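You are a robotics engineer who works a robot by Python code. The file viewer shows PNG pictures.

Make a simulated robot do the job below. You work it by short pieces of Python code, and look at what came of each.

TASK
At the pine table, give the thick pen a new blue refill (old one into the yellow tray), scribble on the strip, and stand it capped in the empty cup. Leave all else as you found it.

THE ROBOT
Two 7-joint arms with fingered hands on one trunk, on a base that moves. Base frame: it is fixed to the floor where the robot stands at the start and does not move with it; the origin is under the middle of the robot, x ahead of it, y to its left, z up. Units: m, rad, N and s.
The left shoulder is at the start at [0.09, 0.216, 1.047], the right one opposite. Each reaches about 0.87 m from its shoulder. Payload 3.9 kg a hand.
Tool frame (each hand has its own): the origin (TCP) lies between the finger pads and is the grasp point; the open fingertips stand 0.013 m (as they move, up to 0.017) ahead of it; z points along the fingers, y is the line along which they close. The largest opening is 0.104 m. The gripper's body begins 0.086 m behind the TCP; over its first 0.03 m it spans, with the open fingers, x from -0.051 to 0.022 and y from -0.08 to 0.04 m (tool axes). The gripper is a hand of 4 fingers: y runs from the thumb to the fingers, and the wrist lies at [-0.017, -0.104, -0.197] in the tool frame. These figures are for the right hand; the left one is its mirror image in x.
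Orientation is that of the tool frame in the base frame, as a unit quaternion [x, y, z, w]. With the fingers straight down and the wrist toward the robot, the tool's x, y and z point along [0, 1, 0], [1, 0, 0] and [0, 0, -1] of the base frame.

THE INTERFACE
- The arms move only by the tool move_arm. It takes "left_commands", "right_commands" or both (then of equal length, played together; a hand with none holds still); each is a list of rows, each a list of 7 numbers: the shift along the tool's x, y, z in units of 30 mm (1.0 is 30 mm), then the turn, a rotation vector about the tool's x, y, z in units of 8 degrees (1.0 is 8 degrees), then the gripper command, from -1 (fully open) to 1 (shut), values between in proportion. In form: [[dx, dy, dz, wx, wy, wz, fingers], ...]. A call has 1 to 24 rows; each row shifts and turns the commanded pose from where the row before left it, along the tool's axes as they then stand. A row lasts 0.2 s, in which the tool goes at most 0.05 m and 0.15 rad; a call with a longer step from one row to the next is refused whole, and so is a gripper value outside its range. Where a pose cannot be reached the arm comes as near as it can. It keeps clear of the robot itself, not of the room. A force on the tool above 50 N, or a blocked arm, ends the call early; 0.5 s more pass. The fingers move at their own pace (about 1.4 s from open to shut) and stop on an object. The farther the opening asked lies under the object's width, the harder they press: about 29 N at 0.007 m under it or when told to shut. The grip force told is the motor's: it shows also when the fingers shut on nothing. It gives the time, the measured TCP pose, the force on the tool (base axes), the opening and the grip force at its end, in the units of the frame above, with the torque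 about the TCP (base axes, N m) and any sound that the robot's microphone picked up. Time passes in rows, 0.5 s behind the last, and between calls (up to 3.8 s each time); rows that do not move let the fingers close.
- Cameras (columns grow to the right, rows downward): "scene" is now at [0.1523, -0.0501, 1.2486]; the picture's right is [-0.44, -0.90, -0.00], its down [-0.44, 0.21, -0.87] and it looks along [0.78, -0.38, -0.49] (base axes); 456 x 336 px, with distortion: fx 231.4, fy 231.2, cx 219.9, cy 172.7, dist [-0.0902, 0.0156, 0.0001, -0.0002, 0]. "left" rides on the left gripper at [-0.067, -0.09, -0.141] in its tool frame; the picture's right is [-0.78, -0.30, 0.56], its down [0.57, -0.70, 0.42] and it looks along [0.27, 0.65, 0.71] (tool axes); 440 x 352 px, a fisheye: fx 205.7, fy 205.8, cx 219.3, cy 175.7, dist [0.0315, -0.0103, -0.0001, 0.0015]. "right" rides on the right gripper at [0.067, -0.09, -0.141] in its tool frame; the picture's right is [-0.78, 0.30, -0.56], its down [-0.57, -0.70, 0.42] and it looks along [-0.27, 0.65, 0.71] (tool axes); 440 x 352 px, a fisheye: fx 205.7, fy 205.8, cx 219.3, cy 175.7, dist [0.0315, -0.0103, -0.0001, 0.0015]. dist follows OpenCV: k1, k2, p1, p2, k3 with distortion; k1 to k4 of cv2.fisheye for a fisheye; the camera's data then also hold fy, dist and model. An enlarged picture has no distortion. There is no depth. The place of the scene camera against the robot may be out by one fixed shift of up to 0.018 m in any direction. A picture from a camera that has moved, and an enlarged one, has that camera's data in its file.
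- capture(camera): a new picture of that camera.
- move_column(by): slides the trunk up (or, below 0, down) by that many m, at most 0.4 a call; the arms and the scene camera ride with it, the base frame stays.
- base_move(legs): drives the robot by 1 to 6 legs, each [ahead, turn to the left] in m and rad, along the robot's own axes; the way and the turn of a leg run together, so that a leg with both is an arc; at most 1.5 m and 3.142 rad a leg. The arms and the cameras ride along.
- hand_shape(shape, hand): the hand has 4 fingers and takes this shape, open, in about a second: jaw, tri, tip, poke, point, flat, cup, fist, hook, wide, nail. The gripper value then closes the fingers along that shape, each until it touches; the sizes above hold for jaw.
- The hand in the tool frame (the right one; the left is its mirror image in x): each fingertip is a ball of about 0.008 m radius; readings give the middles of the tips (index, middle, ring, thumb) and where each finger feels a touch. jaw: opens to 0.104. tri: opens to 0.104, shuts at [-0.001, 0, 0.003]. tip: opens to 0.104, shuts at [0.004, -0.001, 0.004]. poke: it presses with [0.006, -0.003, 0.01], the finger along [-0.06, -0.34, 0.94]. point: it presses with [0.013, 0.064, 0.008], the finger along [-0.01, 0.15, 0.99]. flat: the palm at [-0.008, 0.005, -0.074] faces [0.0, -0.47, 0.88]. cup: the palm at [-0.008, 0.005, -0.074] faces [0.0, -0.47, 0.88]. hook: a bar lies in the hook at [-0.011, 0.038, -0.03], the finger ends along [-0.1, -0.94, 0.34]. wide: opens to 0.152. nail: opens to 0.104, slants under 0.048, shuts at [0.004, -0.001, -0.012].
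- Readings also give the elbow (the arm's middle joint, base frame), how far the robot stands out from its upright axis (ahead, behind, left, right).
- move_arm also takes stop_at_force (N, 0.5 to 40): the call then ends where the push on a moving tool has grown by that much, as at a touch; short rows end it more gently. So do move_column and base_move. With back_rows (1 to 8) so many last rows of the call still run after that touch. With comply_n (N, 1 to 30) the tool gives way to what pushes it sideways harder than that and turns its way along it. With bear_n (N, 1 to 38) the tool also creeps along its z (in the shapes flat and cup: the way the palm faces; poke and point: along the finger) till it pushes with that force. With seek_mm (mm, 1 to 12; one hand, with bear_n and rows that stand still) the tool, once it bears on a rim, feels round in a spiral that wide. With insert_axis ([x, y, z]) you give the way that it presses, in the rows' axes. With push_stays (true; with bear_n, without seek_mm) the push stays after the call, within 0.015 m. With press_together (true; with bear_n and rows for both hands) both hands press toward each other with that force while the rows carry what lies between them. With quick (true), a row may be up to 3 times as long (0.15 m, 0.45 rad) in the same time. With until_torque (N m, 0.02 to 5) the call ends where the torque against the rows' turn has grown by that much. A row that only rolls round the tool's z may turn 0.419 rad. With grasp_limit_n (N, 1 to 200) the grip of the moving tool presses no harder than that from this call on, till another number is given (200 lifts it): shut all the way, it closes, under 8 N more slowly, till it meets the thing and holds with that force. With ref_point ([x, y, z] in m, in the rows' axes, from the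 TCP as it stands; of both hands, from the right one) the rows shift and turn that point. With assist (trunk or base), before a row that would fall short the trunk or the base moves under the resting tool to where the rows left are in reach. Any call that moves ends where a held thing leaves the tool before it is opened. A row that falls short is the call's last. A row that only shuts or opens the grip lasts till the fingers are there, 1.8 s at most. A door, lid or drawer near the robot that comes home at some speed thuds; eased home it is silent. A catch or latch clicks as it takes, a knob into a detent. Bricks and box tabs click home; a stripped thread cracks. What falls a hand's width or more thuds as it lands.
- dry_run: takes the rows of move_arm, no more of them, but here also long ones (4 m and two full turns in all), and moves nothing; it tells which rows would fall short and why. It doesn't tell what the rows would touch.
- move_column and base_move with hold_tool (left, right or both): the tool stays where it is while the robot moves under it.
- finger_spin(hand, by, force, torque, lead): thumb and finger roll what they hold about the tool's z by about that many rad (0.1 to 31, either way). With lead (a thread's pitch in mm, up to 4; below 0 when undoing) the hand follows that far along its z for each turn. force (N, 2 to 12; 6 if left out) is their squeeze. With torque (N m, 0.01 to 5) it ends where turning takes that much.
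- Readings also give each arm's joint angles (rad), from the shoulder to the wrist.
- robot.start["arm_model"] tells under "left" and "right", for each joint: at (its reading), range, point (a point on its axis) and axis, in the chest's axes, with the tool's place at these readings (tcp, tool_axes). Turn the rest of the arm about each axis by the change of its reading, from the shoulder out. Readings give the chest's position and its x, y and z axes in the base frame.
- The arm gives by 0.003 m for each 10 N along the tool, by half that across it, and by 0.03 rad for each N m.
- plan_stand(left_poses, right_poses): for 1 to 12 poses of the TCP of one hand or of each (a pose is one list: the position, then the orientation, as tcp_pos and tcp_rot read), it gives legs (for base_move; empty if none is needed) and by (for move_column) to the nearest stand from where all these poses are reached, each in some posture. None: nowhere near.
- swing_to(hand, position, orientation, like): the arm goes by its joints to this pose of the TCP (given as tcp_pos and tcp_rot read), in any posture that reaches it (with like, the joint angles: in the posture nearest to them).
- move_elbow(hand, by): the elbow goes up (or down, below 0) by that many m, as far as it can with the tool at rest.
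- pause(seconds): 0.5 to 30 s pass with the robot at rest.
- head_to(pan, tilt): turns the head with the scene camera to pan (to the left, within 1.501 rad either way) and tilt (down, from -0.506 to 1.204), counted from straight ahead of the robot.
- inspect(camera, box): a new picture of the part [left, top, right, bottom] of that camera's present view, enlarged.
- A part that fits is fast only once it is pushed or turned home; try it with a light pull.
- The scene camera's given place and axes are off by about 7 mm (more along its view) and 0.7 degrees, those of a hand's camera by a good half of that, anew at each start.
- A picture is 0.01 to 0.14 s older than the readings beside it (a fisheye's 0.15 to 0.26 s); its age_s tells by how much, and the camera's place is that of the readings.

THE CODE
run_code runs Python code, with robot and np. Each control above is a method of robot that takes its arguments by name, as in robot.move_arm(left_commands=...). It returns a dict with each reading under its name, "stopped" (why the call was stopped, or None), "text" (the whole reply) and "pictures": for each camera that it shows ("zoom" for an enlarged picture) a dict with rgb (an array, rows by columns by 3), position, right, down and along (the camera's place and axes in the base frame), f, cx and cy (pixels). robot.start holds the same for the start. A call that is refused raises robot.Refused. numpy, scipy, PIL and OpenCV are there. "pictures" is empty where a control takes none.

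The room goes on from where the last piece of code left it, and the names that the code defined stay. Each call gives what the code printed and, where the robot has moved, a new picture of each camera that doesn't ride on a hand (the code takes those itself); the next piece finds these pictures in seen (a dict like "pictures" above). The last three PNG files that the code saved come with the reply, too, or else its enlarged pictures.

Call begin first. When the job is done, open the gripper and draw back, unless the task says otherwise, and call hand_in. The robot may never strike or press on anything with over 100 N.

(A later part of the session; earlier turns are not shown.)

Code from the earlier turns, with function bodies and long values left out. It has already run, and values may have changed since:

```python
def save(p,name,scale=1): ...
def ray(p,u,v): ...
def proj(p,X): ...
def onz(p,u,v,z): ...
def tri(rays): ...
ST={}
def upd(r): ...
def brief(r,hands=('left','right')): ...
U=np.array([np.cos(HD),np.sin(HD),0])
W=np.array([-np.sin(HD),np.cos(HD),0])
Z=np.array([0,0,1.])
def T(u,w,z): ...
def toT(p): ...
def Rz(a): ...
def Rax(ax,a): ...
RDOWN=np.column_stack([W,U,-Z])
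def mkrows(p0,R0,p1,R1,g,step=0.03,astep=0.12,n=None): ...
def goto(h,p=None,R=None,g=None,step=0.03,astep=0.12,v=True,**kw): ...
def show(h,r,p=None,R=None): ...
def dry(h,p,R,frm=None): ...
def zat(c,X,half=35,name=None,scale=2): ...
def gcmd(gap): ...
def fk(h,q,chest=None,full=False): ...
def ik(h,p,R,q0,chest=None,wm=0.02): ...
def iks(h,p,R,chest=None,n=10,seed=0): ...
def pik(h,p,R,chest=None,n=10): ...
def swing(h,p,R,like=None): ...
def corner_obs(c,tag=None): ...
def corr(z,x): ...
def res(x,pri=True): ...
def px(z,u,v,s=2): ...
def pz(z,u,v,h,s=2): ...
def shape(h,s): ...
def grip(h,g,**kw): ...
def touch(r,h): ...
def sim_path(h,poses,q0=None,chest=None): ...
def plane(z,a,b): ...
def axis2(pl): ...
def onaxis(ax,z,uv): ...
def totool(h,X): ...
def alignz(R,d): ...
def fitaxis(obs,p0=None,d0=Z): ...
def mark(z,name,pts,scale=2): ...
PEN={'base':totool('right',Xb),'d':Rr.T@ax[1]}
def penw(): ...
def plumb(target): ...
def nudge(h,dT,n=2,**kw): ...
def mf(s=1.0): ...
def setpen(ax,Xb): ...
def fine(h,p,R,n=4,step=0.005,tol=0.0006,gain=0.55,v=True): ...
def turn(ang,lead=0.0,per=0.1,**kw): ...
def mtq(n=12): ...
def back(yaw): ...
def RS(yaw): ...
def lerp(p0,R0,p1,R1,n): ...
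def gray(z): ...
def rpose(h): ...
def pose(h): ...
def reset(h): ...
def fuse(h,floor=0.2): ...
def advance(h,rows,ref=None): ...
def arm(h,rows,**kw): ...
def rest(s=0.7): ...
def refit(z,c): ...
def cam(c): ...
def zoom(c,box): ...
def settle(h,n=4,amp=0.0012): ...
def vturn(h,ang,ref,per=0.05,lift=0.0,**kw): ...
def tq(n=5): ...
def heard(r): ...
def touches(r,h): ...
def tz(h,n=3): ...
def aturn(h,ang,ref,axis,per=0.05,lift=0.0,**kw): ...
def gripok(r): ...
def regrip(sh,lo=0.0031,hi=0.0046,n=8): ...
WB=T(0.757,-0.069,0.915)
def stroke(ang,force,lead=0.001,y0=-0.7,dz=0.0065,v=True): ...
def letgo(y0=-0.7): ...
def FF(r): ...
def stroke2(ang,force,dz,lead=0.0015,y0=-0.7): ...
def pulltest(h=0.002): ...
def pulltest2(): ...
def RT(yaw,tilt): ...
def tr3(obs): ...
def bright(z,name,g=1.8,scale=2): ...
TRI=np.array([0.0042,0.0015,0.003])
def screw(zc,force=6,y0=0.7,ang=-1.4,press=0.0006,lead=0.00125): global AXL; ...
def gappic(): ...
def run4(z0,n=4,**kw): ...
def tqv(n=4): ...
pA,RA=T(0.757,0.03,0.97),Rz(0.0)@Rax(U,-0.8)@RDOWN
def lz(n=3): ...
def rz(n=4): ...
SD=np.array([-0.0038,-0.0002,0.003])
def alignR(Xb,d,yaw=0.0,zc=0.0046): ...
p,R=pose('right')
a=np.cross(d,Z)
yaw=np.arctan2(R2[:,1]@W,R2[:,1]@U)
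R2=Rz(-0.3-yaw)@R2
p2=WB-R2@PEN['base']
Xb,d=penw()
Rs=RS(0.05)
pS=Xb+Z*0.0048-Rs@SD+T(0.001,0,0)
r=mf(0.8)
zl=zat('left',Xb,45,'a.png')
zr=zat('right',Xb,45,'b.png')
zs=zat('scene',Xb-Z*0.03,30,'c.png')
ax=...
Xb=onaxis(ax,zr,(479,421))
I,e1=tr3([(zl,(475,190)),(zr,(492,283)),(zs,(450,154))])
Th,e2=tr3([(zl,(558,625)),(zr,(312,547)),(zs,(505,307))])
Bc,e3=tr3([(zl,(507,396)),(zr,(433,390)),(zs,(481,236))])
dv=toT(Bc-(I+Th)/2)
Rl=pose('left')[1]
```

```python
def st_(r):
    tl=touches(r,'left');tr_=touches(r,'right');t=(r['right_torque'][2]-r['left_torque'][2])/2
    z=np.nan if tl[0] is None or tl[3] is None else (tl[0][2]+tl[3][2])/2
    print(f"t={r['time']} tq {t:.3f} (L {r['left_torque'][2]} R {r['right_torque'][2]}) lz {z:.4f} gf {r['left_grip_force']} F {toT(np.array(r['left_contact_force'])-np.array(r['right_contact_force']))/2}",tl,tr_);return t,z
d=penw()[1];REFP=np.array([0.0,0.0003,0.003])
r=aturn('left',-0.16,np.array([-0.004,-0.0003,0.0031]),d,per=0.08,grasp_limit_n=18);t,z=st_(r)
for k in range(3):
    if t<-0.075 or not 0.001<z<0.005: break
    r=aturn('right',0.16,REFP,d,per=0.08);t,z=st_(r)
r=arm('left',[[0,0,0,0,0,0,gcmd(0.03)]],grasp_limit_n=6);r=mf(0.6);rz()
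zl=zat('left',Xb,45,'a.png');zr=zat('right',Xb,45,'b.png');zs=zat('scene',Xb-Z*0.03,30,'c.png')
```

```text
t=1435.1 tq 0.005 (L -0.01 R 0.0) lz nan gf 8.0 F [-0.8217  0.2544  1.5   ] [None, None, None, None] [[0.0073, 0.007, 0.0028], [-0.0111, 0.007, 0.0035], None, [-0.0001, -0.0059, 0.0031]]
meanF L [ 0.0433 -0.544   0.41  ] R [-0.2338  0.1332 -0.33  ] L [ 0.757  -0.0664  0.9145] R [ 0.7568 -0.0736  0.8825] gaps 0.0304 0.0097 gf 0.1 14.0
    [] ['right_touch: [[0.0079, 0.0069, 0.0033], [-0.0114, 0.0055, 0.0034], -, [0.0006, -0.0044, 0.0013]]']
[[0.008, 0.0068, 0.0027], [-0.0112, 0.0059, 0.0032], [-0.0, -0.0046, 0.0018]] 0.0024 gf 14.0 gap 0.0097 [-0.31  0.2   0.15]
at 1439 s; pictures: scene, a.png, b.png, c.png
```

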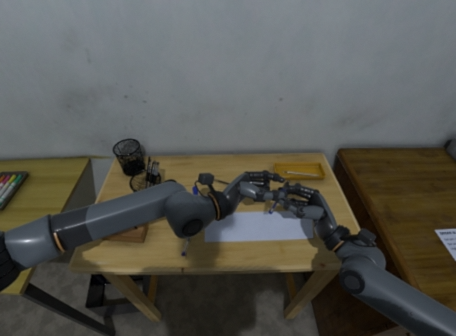

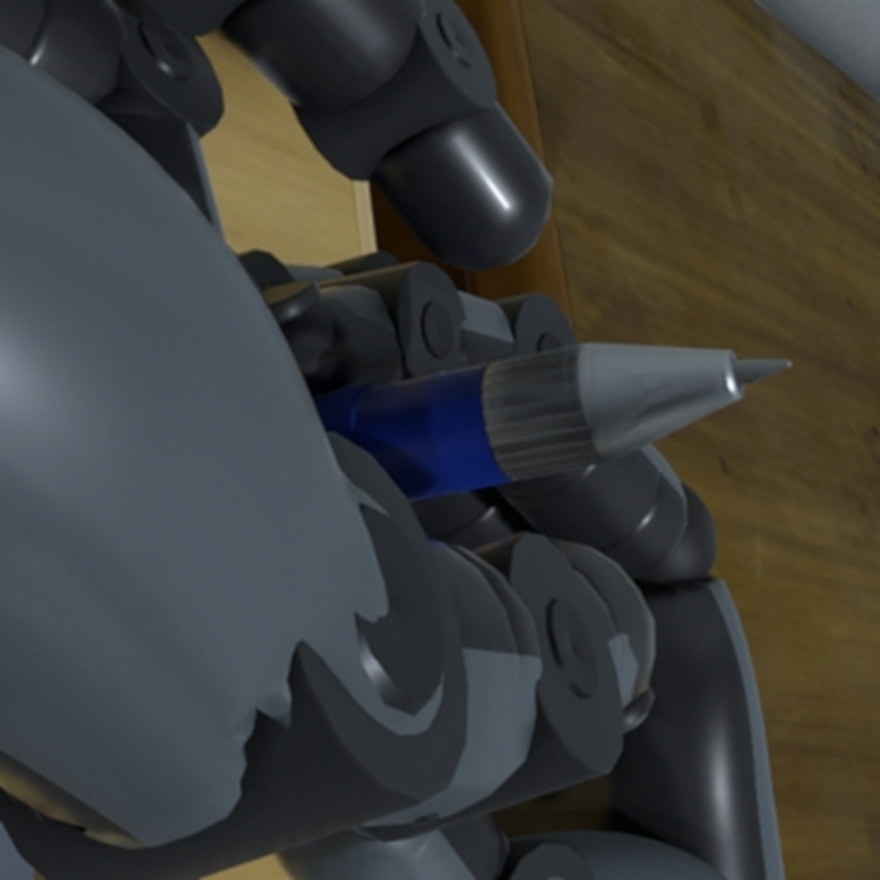

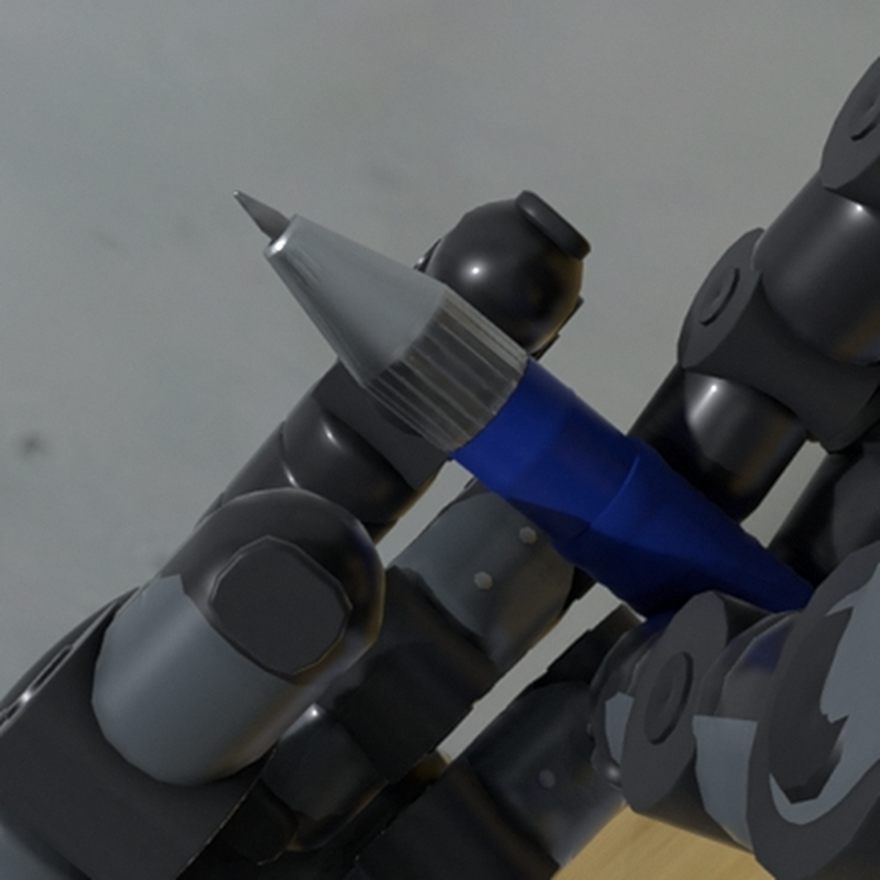

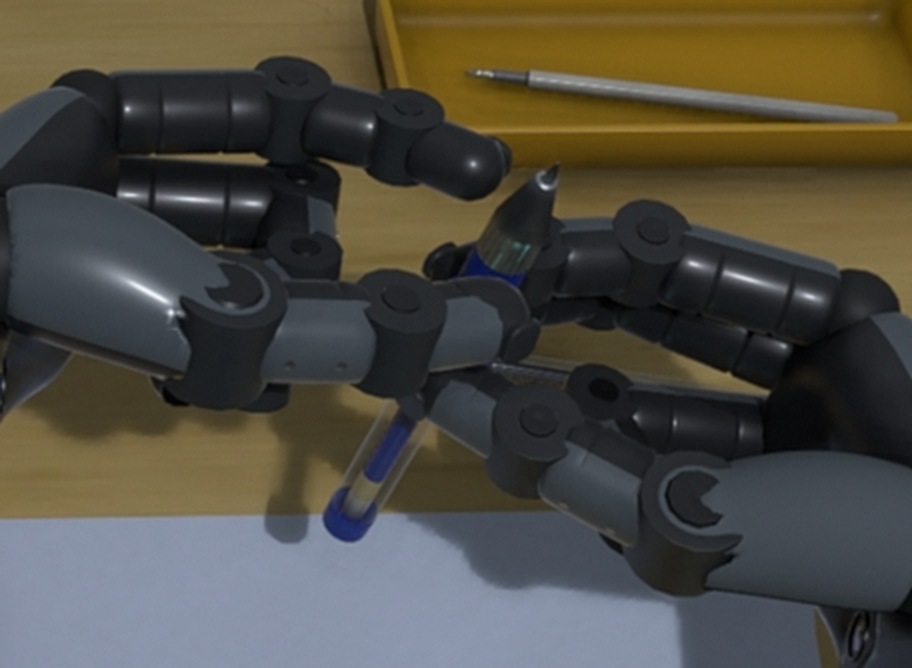

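```python
ax=fitaxis([(zr,(235,193),1),(zr,(491,406),1),(zr,(598,495),1),(zl,(791,364),0.7),(zl,(500,424),0.7),(zs,(558,162),1),(zs,(349,523),1)],p0=Xb)
Xb=onaxis(ax,zr,(491,406));setpen(ax,Xb)
p,R=pose('left');goto('left',p-R[:,2]*0.05,R,step=0.01)
goto('left',pA,RA,step=0.015,astep=0.1)
shape('left','tri');arm('left',[[0,0,0,0,0,0,gcmd(0.026)]],grasp_limit_n=7)
p,R=pose('right');d=R@PEN['d'];a=np.cross(d,Z);R2=Rax(a,np.arcsin(np.linalg.norm(a)))@R
yaw=np.arctan2(R2[:,1]@W,R2[:,1]@U);R2=Rz(-yaw)@R2;p2=WB-R2@PEN['base']
r=goto('right',p2,R2,step=0.005,astep=0.05);print(r['right_joint angles'],toT(np.array(r['right_elbow'])));settle('right',2);rz()
Ry=Rz(0.55)@RDOWN
goto('left',T(0.757,-0.03,0.99),RDOWN,step=0.02,astep=0.1)
Xb,d=penw()
r=goto('left',Xb+T(0.0015,0.0005,0.045)-Ry@TRI,Ry,step=0.02,astep=0.1);settle('left',2);print(r['left_joint angles'])
r=goto('left',Xb+T(0.0015,0.0005,0.0075)-Ry@TRI,Ry,step=0.005,stop_at_force=1.5);r=mf(0.8)
zl=zat('left',Xb,45,'a.png');zr=zat('right',Xb,45,'b.png');zs=zat('scene',Xb-Z*0.03,30);bright(zs,'c.png',1.4)
```

```text
axis [ 0.7562 -0.0753  0.9137] [-0.0127 -0.1773  0.9841] res mm [ 0.22  0.12  0.08  0.26  0.59 -0.51 -0.07]
PEN {'base': array([0.03  , 0.0001, 0.0007]), 'd': array([ 0.9939,  0.0501, -0.0979])} at x=0: [ 0.     -0.0014  0.0036]
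left T=[ 0.7625 -0.0167  0.9144] F=[ 0.1887 -0.5695  0.3   ] tq=[-0.0063 -0.0126  0.    ] gap=0.0304 gf=0.1 err=[ 0.  0. -0.]mm 0.000rad stopped: None
    ["left joints allow a turn about the tool's z of: [2.793, -3.316]"]
left T=[0.757 0.03  0.97 ] F=[-0.0331 -0.8538 -0.5   ] tq=[-0.0095 -0.0031  0.02  ] gap=0.0304 gf=0.0 err=[0. 0. 0.]mm 0.000rad stopped: None
    ["left joints allow a turn about the tool's z of: [0.524, -6.283]"]
left tri [[-0.0121, 0.0584, 0.0029], [0.0114, 0.0564, 0.0039], [0.0301, -0.0071, -0.0543], [-0.0001, -0.0583, 0.0006]] 0.0928
right T=[ 0.7584 -0.0726  0.8852] F=[ 0.8863  0.5044 -0.9   ] tq=[-0.0126  0.0063  0.06  ] gap=0.0097 gf=14.1 err=[ 0.  0. -0.]mm 0.000rad stopped: None
    ["right joints allow a turn about the tool's z of: [0.698, -6.109]", 'right_touch: [[0.0079, 0.0063, 0.0031], [-0.011, 0.006, 0.0034], -, [0.0002, -0.0061, 0.0023]]']
[0.267, 1.382, -0.972, 2.077, 0.836, 0.459, 1.627] [ 0.3938 -0.434   1.048 ]
[[0.0079, 0.0069, 0.0034], [-0.0108, 0.0058, 0.0027], [0.0001, -0.0061, 0.0019]] 0.0025 gf 13.8 gap 0.0097 [-0.15 -0.13 -0.1 ]
left T=[ 0.757 -0.03   0.99 ] F=[0.601  0.0938 0.8   ] tq=[0. 0. 0.] gap=0.027 gf=0.1 err=[ 0. -0.  0.]mm 0.000rad stopped: None
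    ["left joints allow a turn about the tool's z of: [1.047, -1.92]"]
left T=[ 0.7595 -0.0729  0.9631] F=[ 1.3918  0.2505 -0.4   ] tq=[-0.0284  0.0222 -0.01  ] gap=0.0272 gf=0.1 err=[-0. -0.  0.]mm 0.000rad stopped: None
    ["left joints allow a turn about the tool's z of: [1.571, -0.873]"]
[1.773, 0.267, -1.319, 1.332, -1.984, 1.791, -1.243]
left T=[ 0.7595 -0.0729  0.9256] F=[ 0.5679 -0.7599 -0.5   ] tq=[-0.0063 -0.0126  0.01  ] gap=0.0272 gf=0.1 err=[ 0.  0. -0.]mm 0.000rad stopped: None
    ["left joints allow a turn about the tool's z of: [1.571, -1.047]"]
meanF L [0.0411 0.0031 0.28  ] R [-0.0756  0.1646 -0.37  ] L [ 0.7597 -0.0727  0.9258] R [ 0.7585 -0.0726  0.8853] gaps 0.0272 0.0112 gf 0.0 14.2
    [] ['right_touch: [[0.0084, 0.0066, 0.0032], [-0.0116, 0.0064, 0.0032], -, [-0.0007, -0.005, 0.0021]]']
at 1461 s; pictures: scene, a.png, b.png, c.png
```

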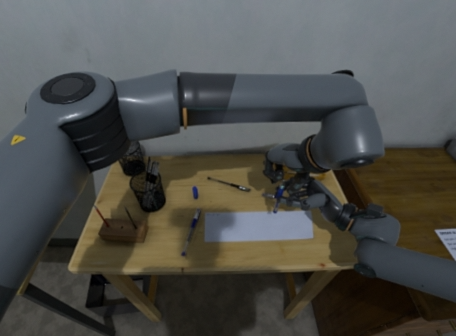

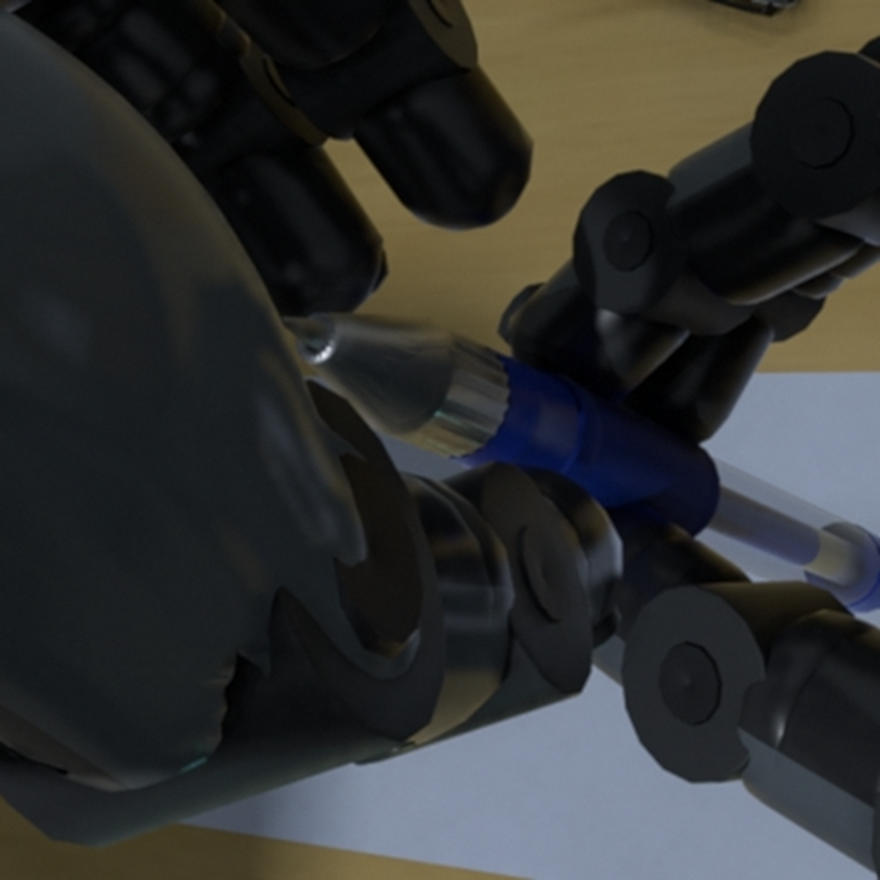

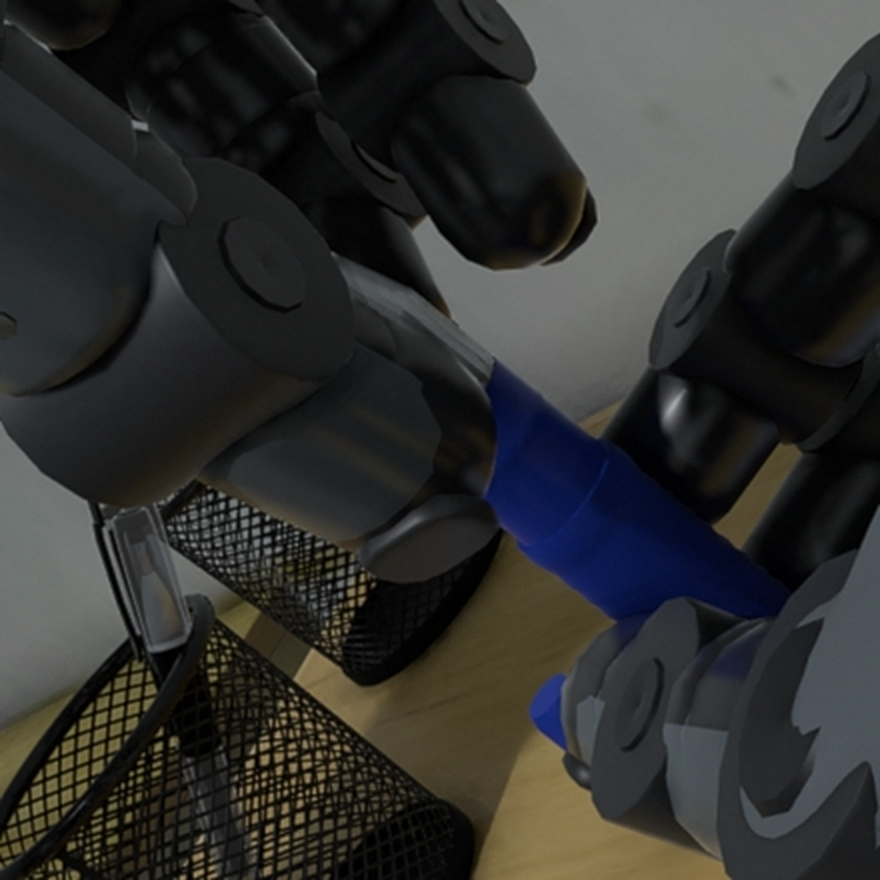

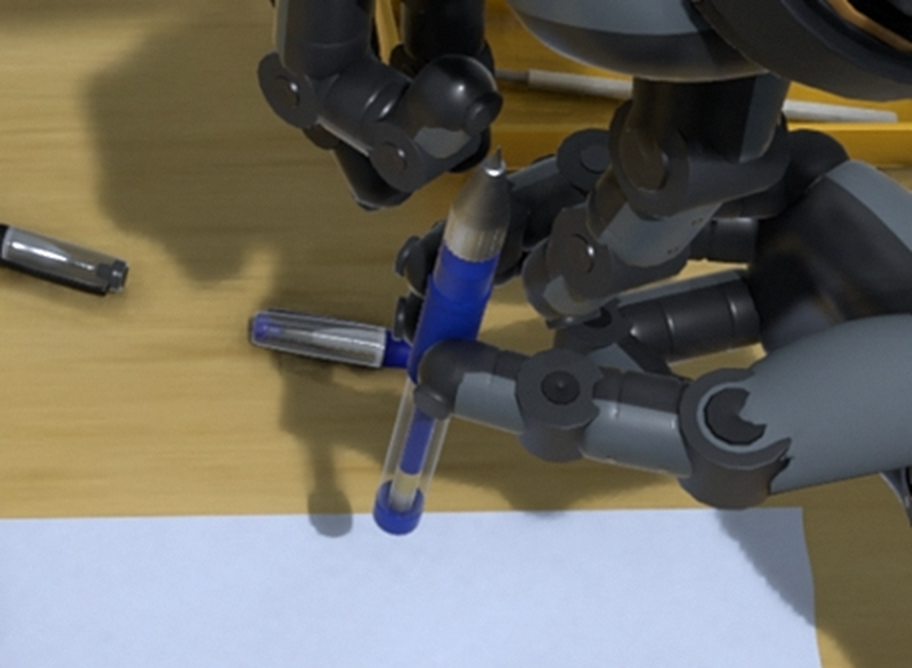

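```python
nudge('left',(0,0,-0.002),n=1)
arm('left',[[0,0,0,0,0,0,gcmd(g)] for g in (0.022,0.017,0.015)],grasp_limit_n=7)
arm('left',[[0,0,0,0,0,0,1.0]],grasp_limit_n=7)
for k in range(2):
    t,r=tqv(3);F=FF(r);mv=np.clip(F[:2]*0.0015,-0.002,0.002)
    if np.linalg.norm(F[:2])>0.35: nudge('left',(mv[0],mv[1],0),n=1)
arm('left',[[0,0,0,0,0,0,1.0]],grasp_limit_n=20);t,r=tqv(4)
for k in range(4):
    r=turn(-0.2,0,per=0.1);t,r=tqv(5);F=FF(r)
    tr_=touches(r,'right')
    if t<-0.075 or any(tr_[i] is None for i in(0,1,3)) or np.linalg.norm(F[:2])>1.5: break
zr=zat('right',Xb,45,'b.png');zs=zat('scene',Xb-Z*0.03,30);bright(zs,'c.png',1.4)
```

```text
tq 0.007 F [-0.04  0.57  0.35] gf 6.9 14.1 ['left_touch: [[-0.0029, 0.003, 0.0042], [0.0081, 0.0043, 0.0047], -, [-0.0005, -0.0045, 0.0029]]'] ['right_touch: [[0.0081, 0.0065, 0.0027], [-0.0118, 0.0053, 0.0029], -, [0.0004, -0.0051, 0.0031]]']
tq 0.012 F [-0.27  0.27  0.3 ] gf 6.8 14.0 ['left_touch: [[-0.0038, 0.0024, 0.0027], [0.0078, 0.0038, 0.005], -, [0.0005, -0.0052, 0.0032]]'] ['right_touch: [[0.0082, 0.007, 0.003], [-0.0112, 0.0058, 0.0035], -, [0.0001, -0.0069, 0.0026]]']
tq 0.030 F [ 0.02  0.67 -0.13] gf 20.1 13.7 ['left_touch: [[-0.0034, 0.0032, 0.0035], [0.0064, 0.0036, 0.0064], -, [0.0014, -0.0039, 0.002]]'] ['right_touch: [[0.0078, 0.007, 0.003], [-0.011, 0.0054, 0.0031], -, [-0.0016, -0.0064, 0.0034]]']
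tq 0.050 F [0.01 3.28 0.46] gf 20.1 14.4 ['left_touch: [[-0.0021, 0.0058, 0.0082], [0.0073, 0.0034, 0.0118], -, [0.0, -0.0003, 0.0022]]'] ['right_touch: [[0.0086, 0.0078, 0.0031], [-0.0108, 0.0061, 0.0022], -, [0.0002, -0.0052, 0.0026]]']
at 1476 s; pictures: scene, b.png, c.png
```

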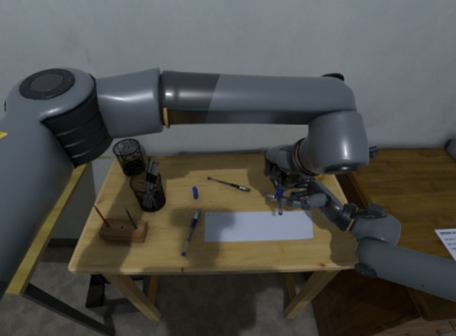

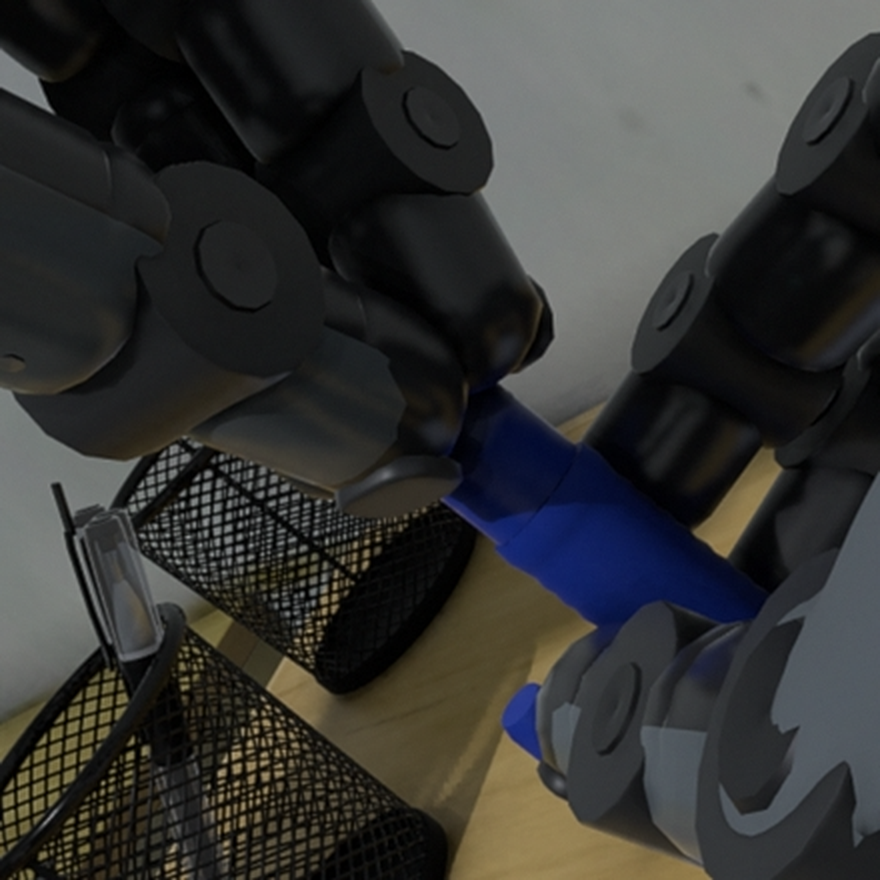

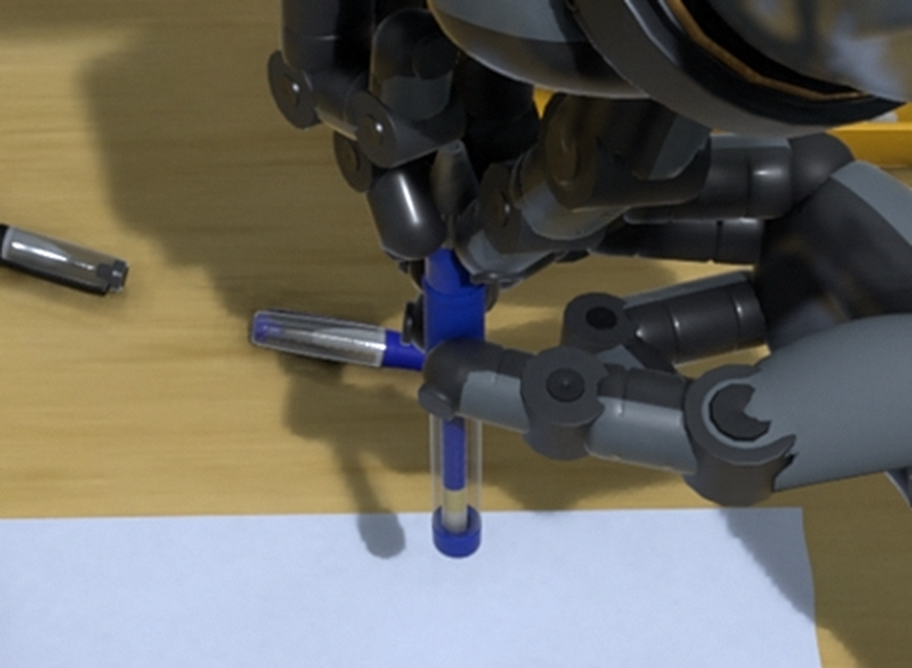

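```python
arm('left',[[0,0,0,0,0,0,gcmd(g)] for g in (0.006,0.012,0.018,0.027)],grasp_limit_n=7);r=mf(0.8);rz()
back(-0.5);rest(0.8)
zl=zat('left',Xb,45,'a.png');zr=zat('right',Xb,45,'b.png');zs=zat('scene',Xb-Z*0.03,30);bright(zs,'c.png',1.4)
```

```text
meanF L [ 0.1482 -0.2248 -0.13  ] R [ 0.0412  0.0663 -0.18  ] L [ 0.7584 -0.0711  0.9237] R [ 0.7586 -0.0726  0.8853] gaps 0.0278 0.0101 gf 0.1 13.9
    [] ['right_touch: [[0.0084, 0.0068, 0.0025], [-0.0111, 0.0066, 0.0032], -, [-0.0004, -0.0044, 0.0035]]']
[[0.0079, 0.0071, 0.003], [-0.0113, 0.0061, 0.0029], [-0.0003, -0.0056, 0.003]] 0.003 gf 14.0 gap 0.0101 [-0.04 -0.1   0.12]
at 1483 s; pictures: scene, a.png, b.png, c.png
```

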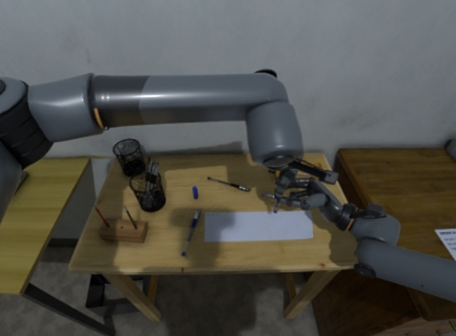

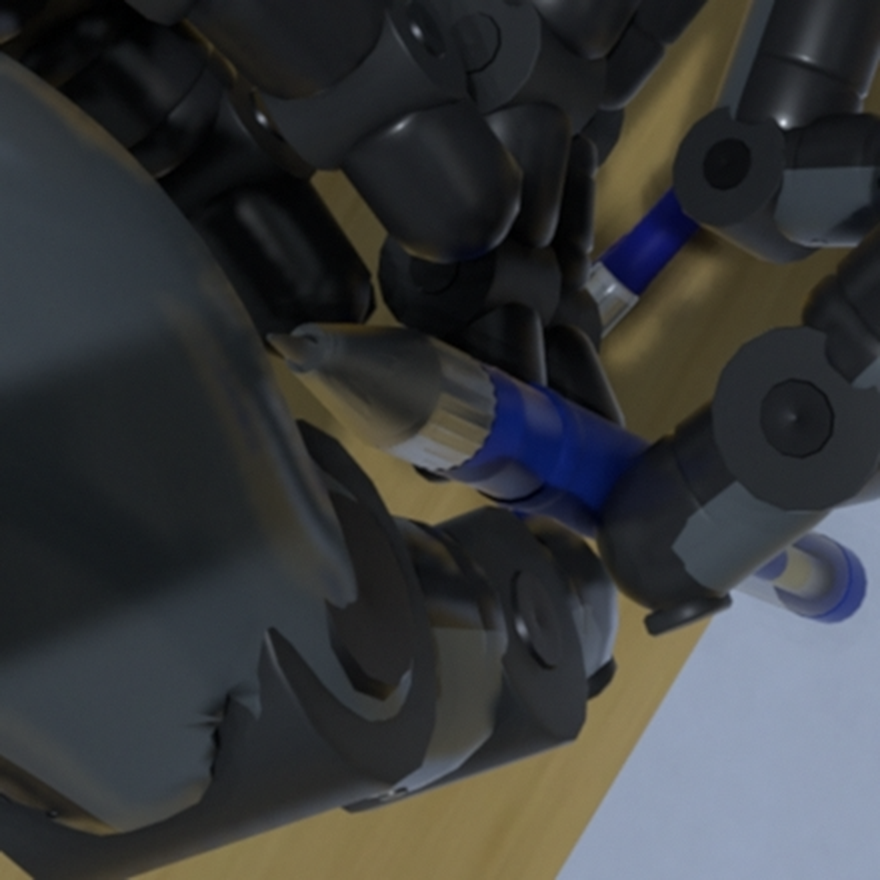

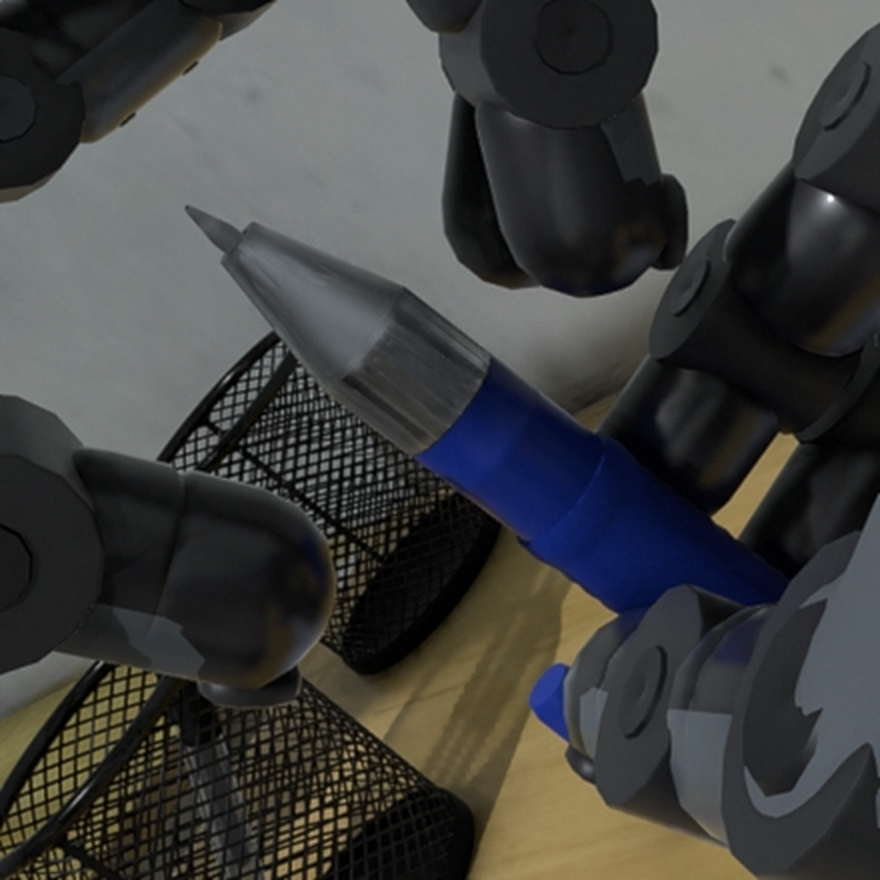

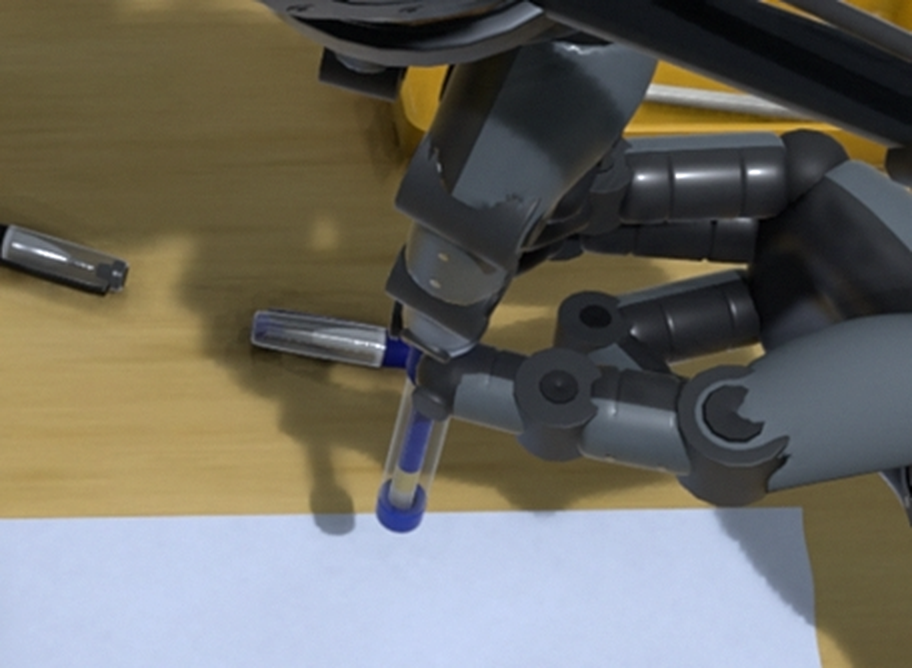

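```python
p,R=pose('left');c=p+R@TRI;print(toT(c),toT(penw()[0]))
AXL=c.copy();AXL[2]=0
r=screw(c[2],force=10,y0=0.6,ang=-0.2,press=0.0,lead=0);t,r=tqv(5)
for k in range(4):
    r=turn(-0.25,0,per=0.085);t,r=tqv(5);F=FF(r)
    tr_=touches(r,'right')
    if t<-0.06 or any(tr_[i] is None for i in(0,1,3)) or np.linalg.norm(F[:2])>1.3: break
arm('left',[[0,0,0,0,0,0,gcmd(g)] for g in (0.006,0.012,0.018,0.027)],grasp_limit_n=7);r=mf(0.8);rz()
nudge('left',(0,0,0.045),n=4);back(-0.7);rest(0.8)
zl=zat('left',Xb,45,'a.png');zr=zat('right',Xb,45,'b.png');zs=zat('scene',Xb-Z*0.03,30);bright(zs,'c.png',1.4)
```

```text
[ 0.7586 -0.0669  0.9208] [ 0.7572 -0.069   0.9151]
F0 [0.03 0.25 0.37] F1 [-0.52  0.01 -0.1 ] tq -0.050 gap 0.0033 gf 10.0 R 0.0099 14.2 
     ['left_touch: [[-0.0021, 0.0041, 0.0034], [0.0076, 0.0047, 0.0043], -, [0.0009, -0.005, 0.0034]]'] ['left_touch: [[-0.0017, 0.0047, 0.0031], [0.0073, 0.0049, 0.0044], -, [0.0011, -0.0031, 0.003]]'] ['right_touch: [[0.008, 0.0078, 0.0034], [-0.0107, 0.0064, 0.0035], -, [0.0001, -0.0058, 0.004]]']
tq 0.011 F [-0.26 -0.15 -0.29] gf 9.8 13.7 ['left_touch: [[-0.002, 0.0047, 0.0045], [0.0068, 0.0052, 0.0055], -, [0.0009, -0.0035, 0.0032]]'] ['right_touch: [[0.0076, 0.0072, 0.0044], [-0.0112, 0.0066, 0.0025], -, [-0.0001, -0.0063, 0.003]]']
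tq -0.010 F [-0.54  1.56  0.04] gf 9.8 14.4 ['left_touch: [[-0.0022, 0.0058, 0.0036], [0.007, 0.0048, 0.0088], -, [0.0004, -0.0019, 0.0033]]'] ['right_touch: [[0.0079, 0.0068, 0.0039], [-0.0114, 0.0057, 0.0031], -, [-0.0003, -0.0055, 0.003]]']
meanF L [-0.0441  0.1013 -0.21  ] R [-0.4268  0.0482  0.13  ] L [ 0.7576 -0.0712  0.924 ] R [ 0.7585 -0.0725  0.8854] gaps 0.0259 0.0089 gf 0.1 14.3
    [] ['right_touch: [[0.0076, 0.0069, 0.0039], [-0.0105, 0.0057, 0.0033], -, [-0.0011, -0.0063, 0.0027]]']
[[0.0082, 0.0074, 0.0039], [-0.0107, 0.006, 0.0034], [-0.0013, -0.0057, 0.0027]] 0.0032 gf 13.9 gap 0.0089 [-0.09  0.3   0.13]
at 1508 s; pictures: scene, a.png, b.png, c.png
```

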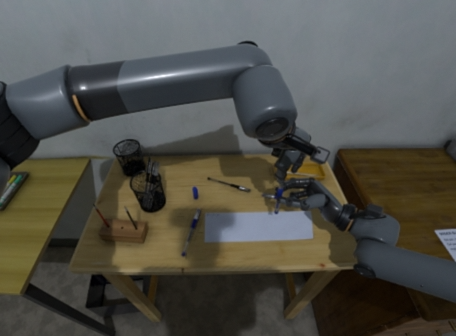

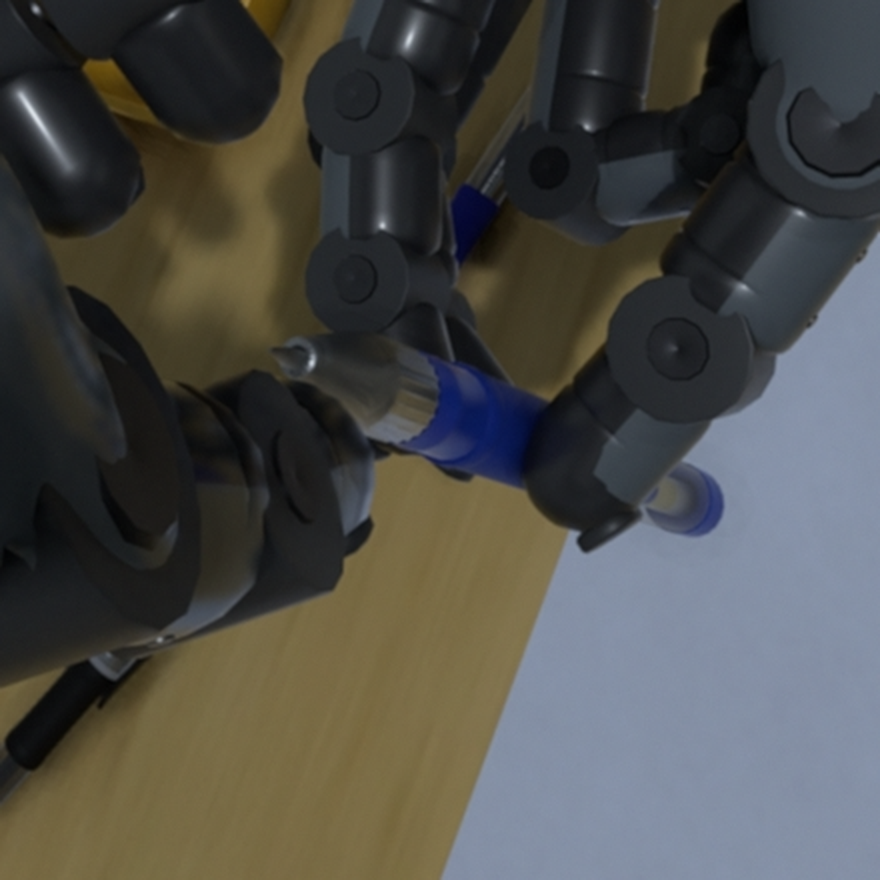

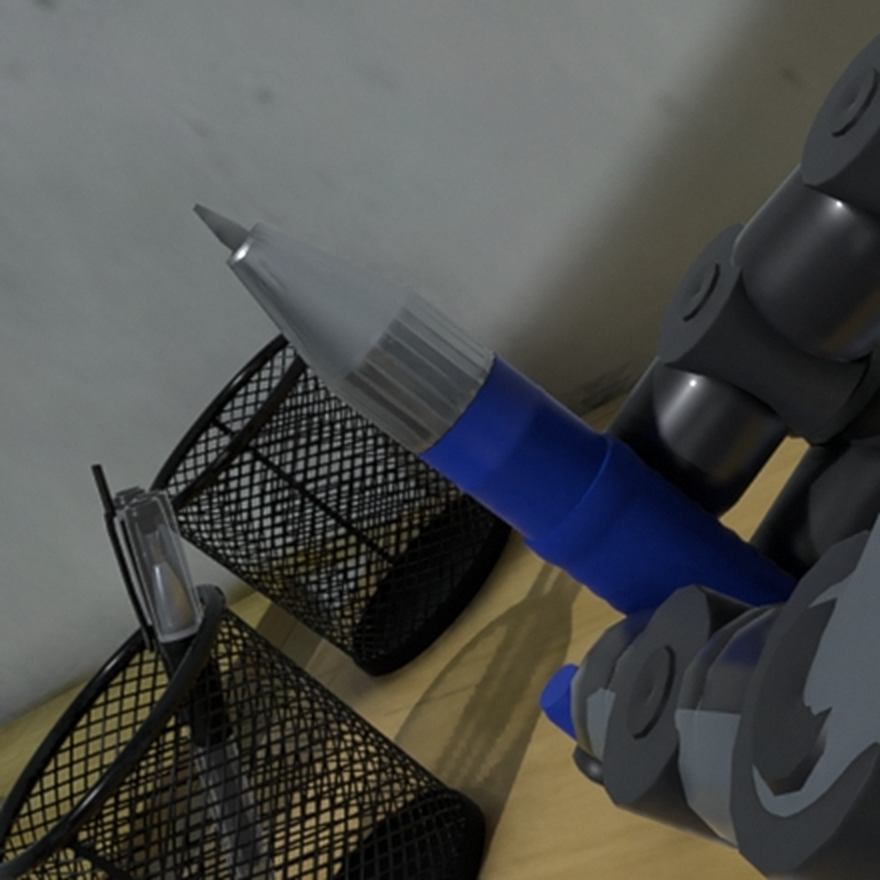

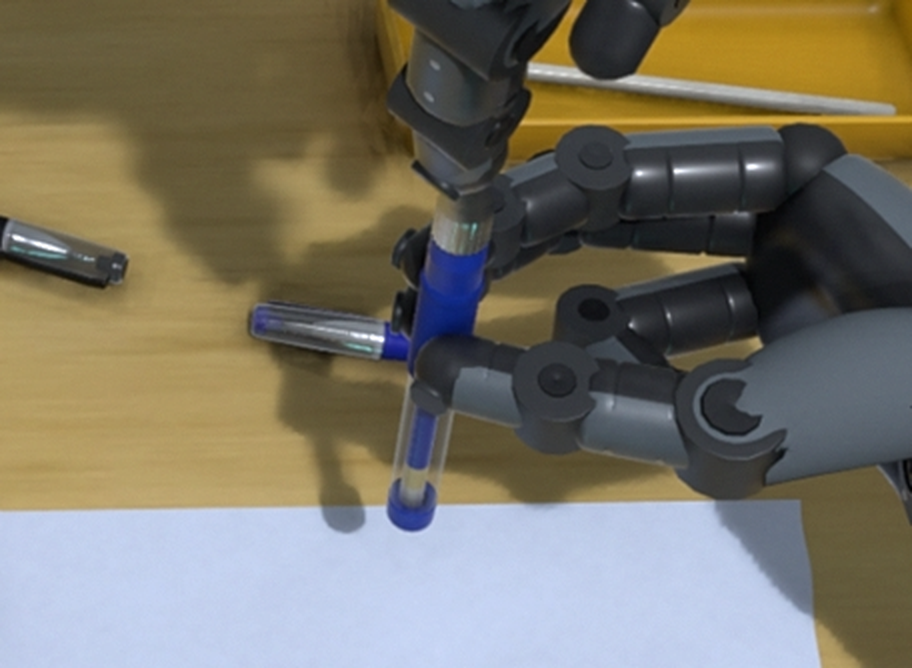

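```python
ax=fitaxis([(zr,(195,207),1),(zr,(459,405),1),(zr,(573,492),1),(zl,(272,350),0.7),(zl,(400,398),0.7),(zl,(690,501),0.7),(zs,(459,248),1),(zs,(412,513),1)],p0=Xb)
Xb=onaxis(ax,zr,(459,405));setpen(ax,Xb)
p2,R2=plumb(WB);goto('right',p2,R2,step=0.002,astep=0.03);rest(0.6)
AXL=T(0.7585,-0.0690,0)
Ry=Rz(-0.7)@RDOWN;goto('left',AXL+Z*0.9225-Ry@TRI,Ry,step=0.008)
ims=[]
for k in range(2):
    r=screw(0.9225,force=8,y0=0.6,ang=-1.3,press=0.0001,lead=0);t,r=tqv(6)
    z=zat('right',penw()[0],14);ims.append(np.clip(z['rgb'].astype(float)*1.5,0,255).astype(np.uint8))
    tr_=touches(r,'right')
    if any(tr_[i] is None for i in(0,1,3)) or np.linalg.norm(FF(r)[:2])>1.5: break
arm('left',[[0,0,0,0,0,0,gcmd(g)] for g in (0.006,0.012,0.018,0.027)],grasp_limit_n=7);r=mf(0.8);rz()
nudge('left',(0,0,0.045),n=4);rest(0.8)
zl=zat('left',Xb,45,'a.png');zr=zat('right',Xb,45,'b.png');zs=zat('scene',Xb-Z*0.03,30)
z=zat('right',penw()[0],12);bright(z,'c.png',1.5)
```

```text
axis [ 0.7597 -0.0678  0.9151] [-0.0171  0.0607  0.998 ] res mm [ 0.09 -0.    0.07 -0.38 -0.16 -0.03  0.4  -0.06]
PEN {'base': array([0.0307, 0.0027, 0.0017]), 'd': array([ 0.9988,  0.0331, -0.0372])} at x=0: [0.     0.0017 0.0029]
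right T=[ 0.7553 -0.0719  0.8843] F=[ 0.41   -0.6016 -0.7   ] tq=[-0.0157  0.0475  0.01  ] gap=0.009 gf=13.7 err=[-0.  0. -0.]mm 0.000rad stopped: None
    ["right joints allow a turn about the tool's z of: [0.698, -6.109]", 'right_touch: [[0.0088, 0.0071, 0.0027], [-0.0103, 0.0064, 0.0023], -, [-0.0006, -0.0055, 0.0031]]']
left T=[ 0.7546 -0.0712  0.9255] F=[-0.601  -0.0938 -0.3   ] tq=[-0.0063 -0.0126 -0.01  ] gap=0.0259 gf=0.0 err=[-0. -0. -0.]mm 0.000rad stopped: None
    ["left joints allow a turn about the tool's z of: [0.349, -2.269]"]
F0 [-0.71 -0.04  0.22] F1 [-0.21 -1.87  0.02] tq -0.025 gap 0.0005 gf 3.6 R 0.0099 13.7 
     ['left_touch: [[-0.0009, 0.0023, 0.0021], [0.0069, 0.0036, 0.0037], -, [0.0017, -0.0065, 0.0038]]'] ['left_touch: [-, [0.0092, 0.0008, 0.004], -, [0.0036, -0.0066, 0.008]]'] ['right_touch: [[0.0077, 0.0076, 0.0029], [-0.0115, 0.0057, 0.0032], -, [-0.0002, -0.0063, 0.0013]]']
tq -0.020 F [-0.17 -1.58 -0.34] gf 4.2 13.7 ['left_touch: [-, [0.0084, 0.0004, 0.0042], -, [0.0025, -0.0077, 0.0078]]'] ['right_touch: [[0.0081, 0.007, 0.0019], [-0.0112, 0.006, 0.0025], -, [0.0002, -0.0059, 0.002]]']
F0 [0.62 0.01 0.48] F1 [-1.7  -1.74  0.4 ] tq -0.040 gap 0.0 gf 7.9 R 0.0093 14.1 
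     ['left_touch: [-, [0.0105, 0.0043, 0.0045], -, -]'] ['left_touch: [-, [0.012, 0.0008, 0.0039], -, -]'] ['right_touch: [[0.0083, 0.0078, 0.0039], [-0.0108, 0.0067, 0.0037], -, [-0.0003, -0.0047, 0.0034]]']
tq -0.012 F [-1.63 -1.84  0.71] gf 8.2 14.0 ['left_touch: [-, [0.0126, 0.0009, 0.0043], -, -]'] ['right_touch: [[0.0082, 0.0082, 0.0031], [-0.0102, 0.006, 0.0031], -, [0.0001, -0.005, 0.0027]]']
meanF L [-0.3006 -0.1102  0.09  ] R [ 0.1485 -0.0667 -0.1   ] L [ 0.7545 -0.0714  0.9253] R [ 0.7556 -0.0719  0.8847] gaps 0.0278 0.0101 gf 0.2 14.6
    [] ['right_touch: [[0.0087, 0.0068, 0.0028], [-0.0109, 0.0059, 0.003], -, [-0.0005, -0.0061, 0.0031]]']
[[0.008, 0.0071, 0.0032], [-0.0109, 0.0062, 0.0032], [0.0003, -0.0058, 0.0032]] 0.0032 gf 14.2 gap 0.0101 [-0.01 -0.23  0.14]
at 1550 s; pictures: scene, a.png, b.png, c.png
```

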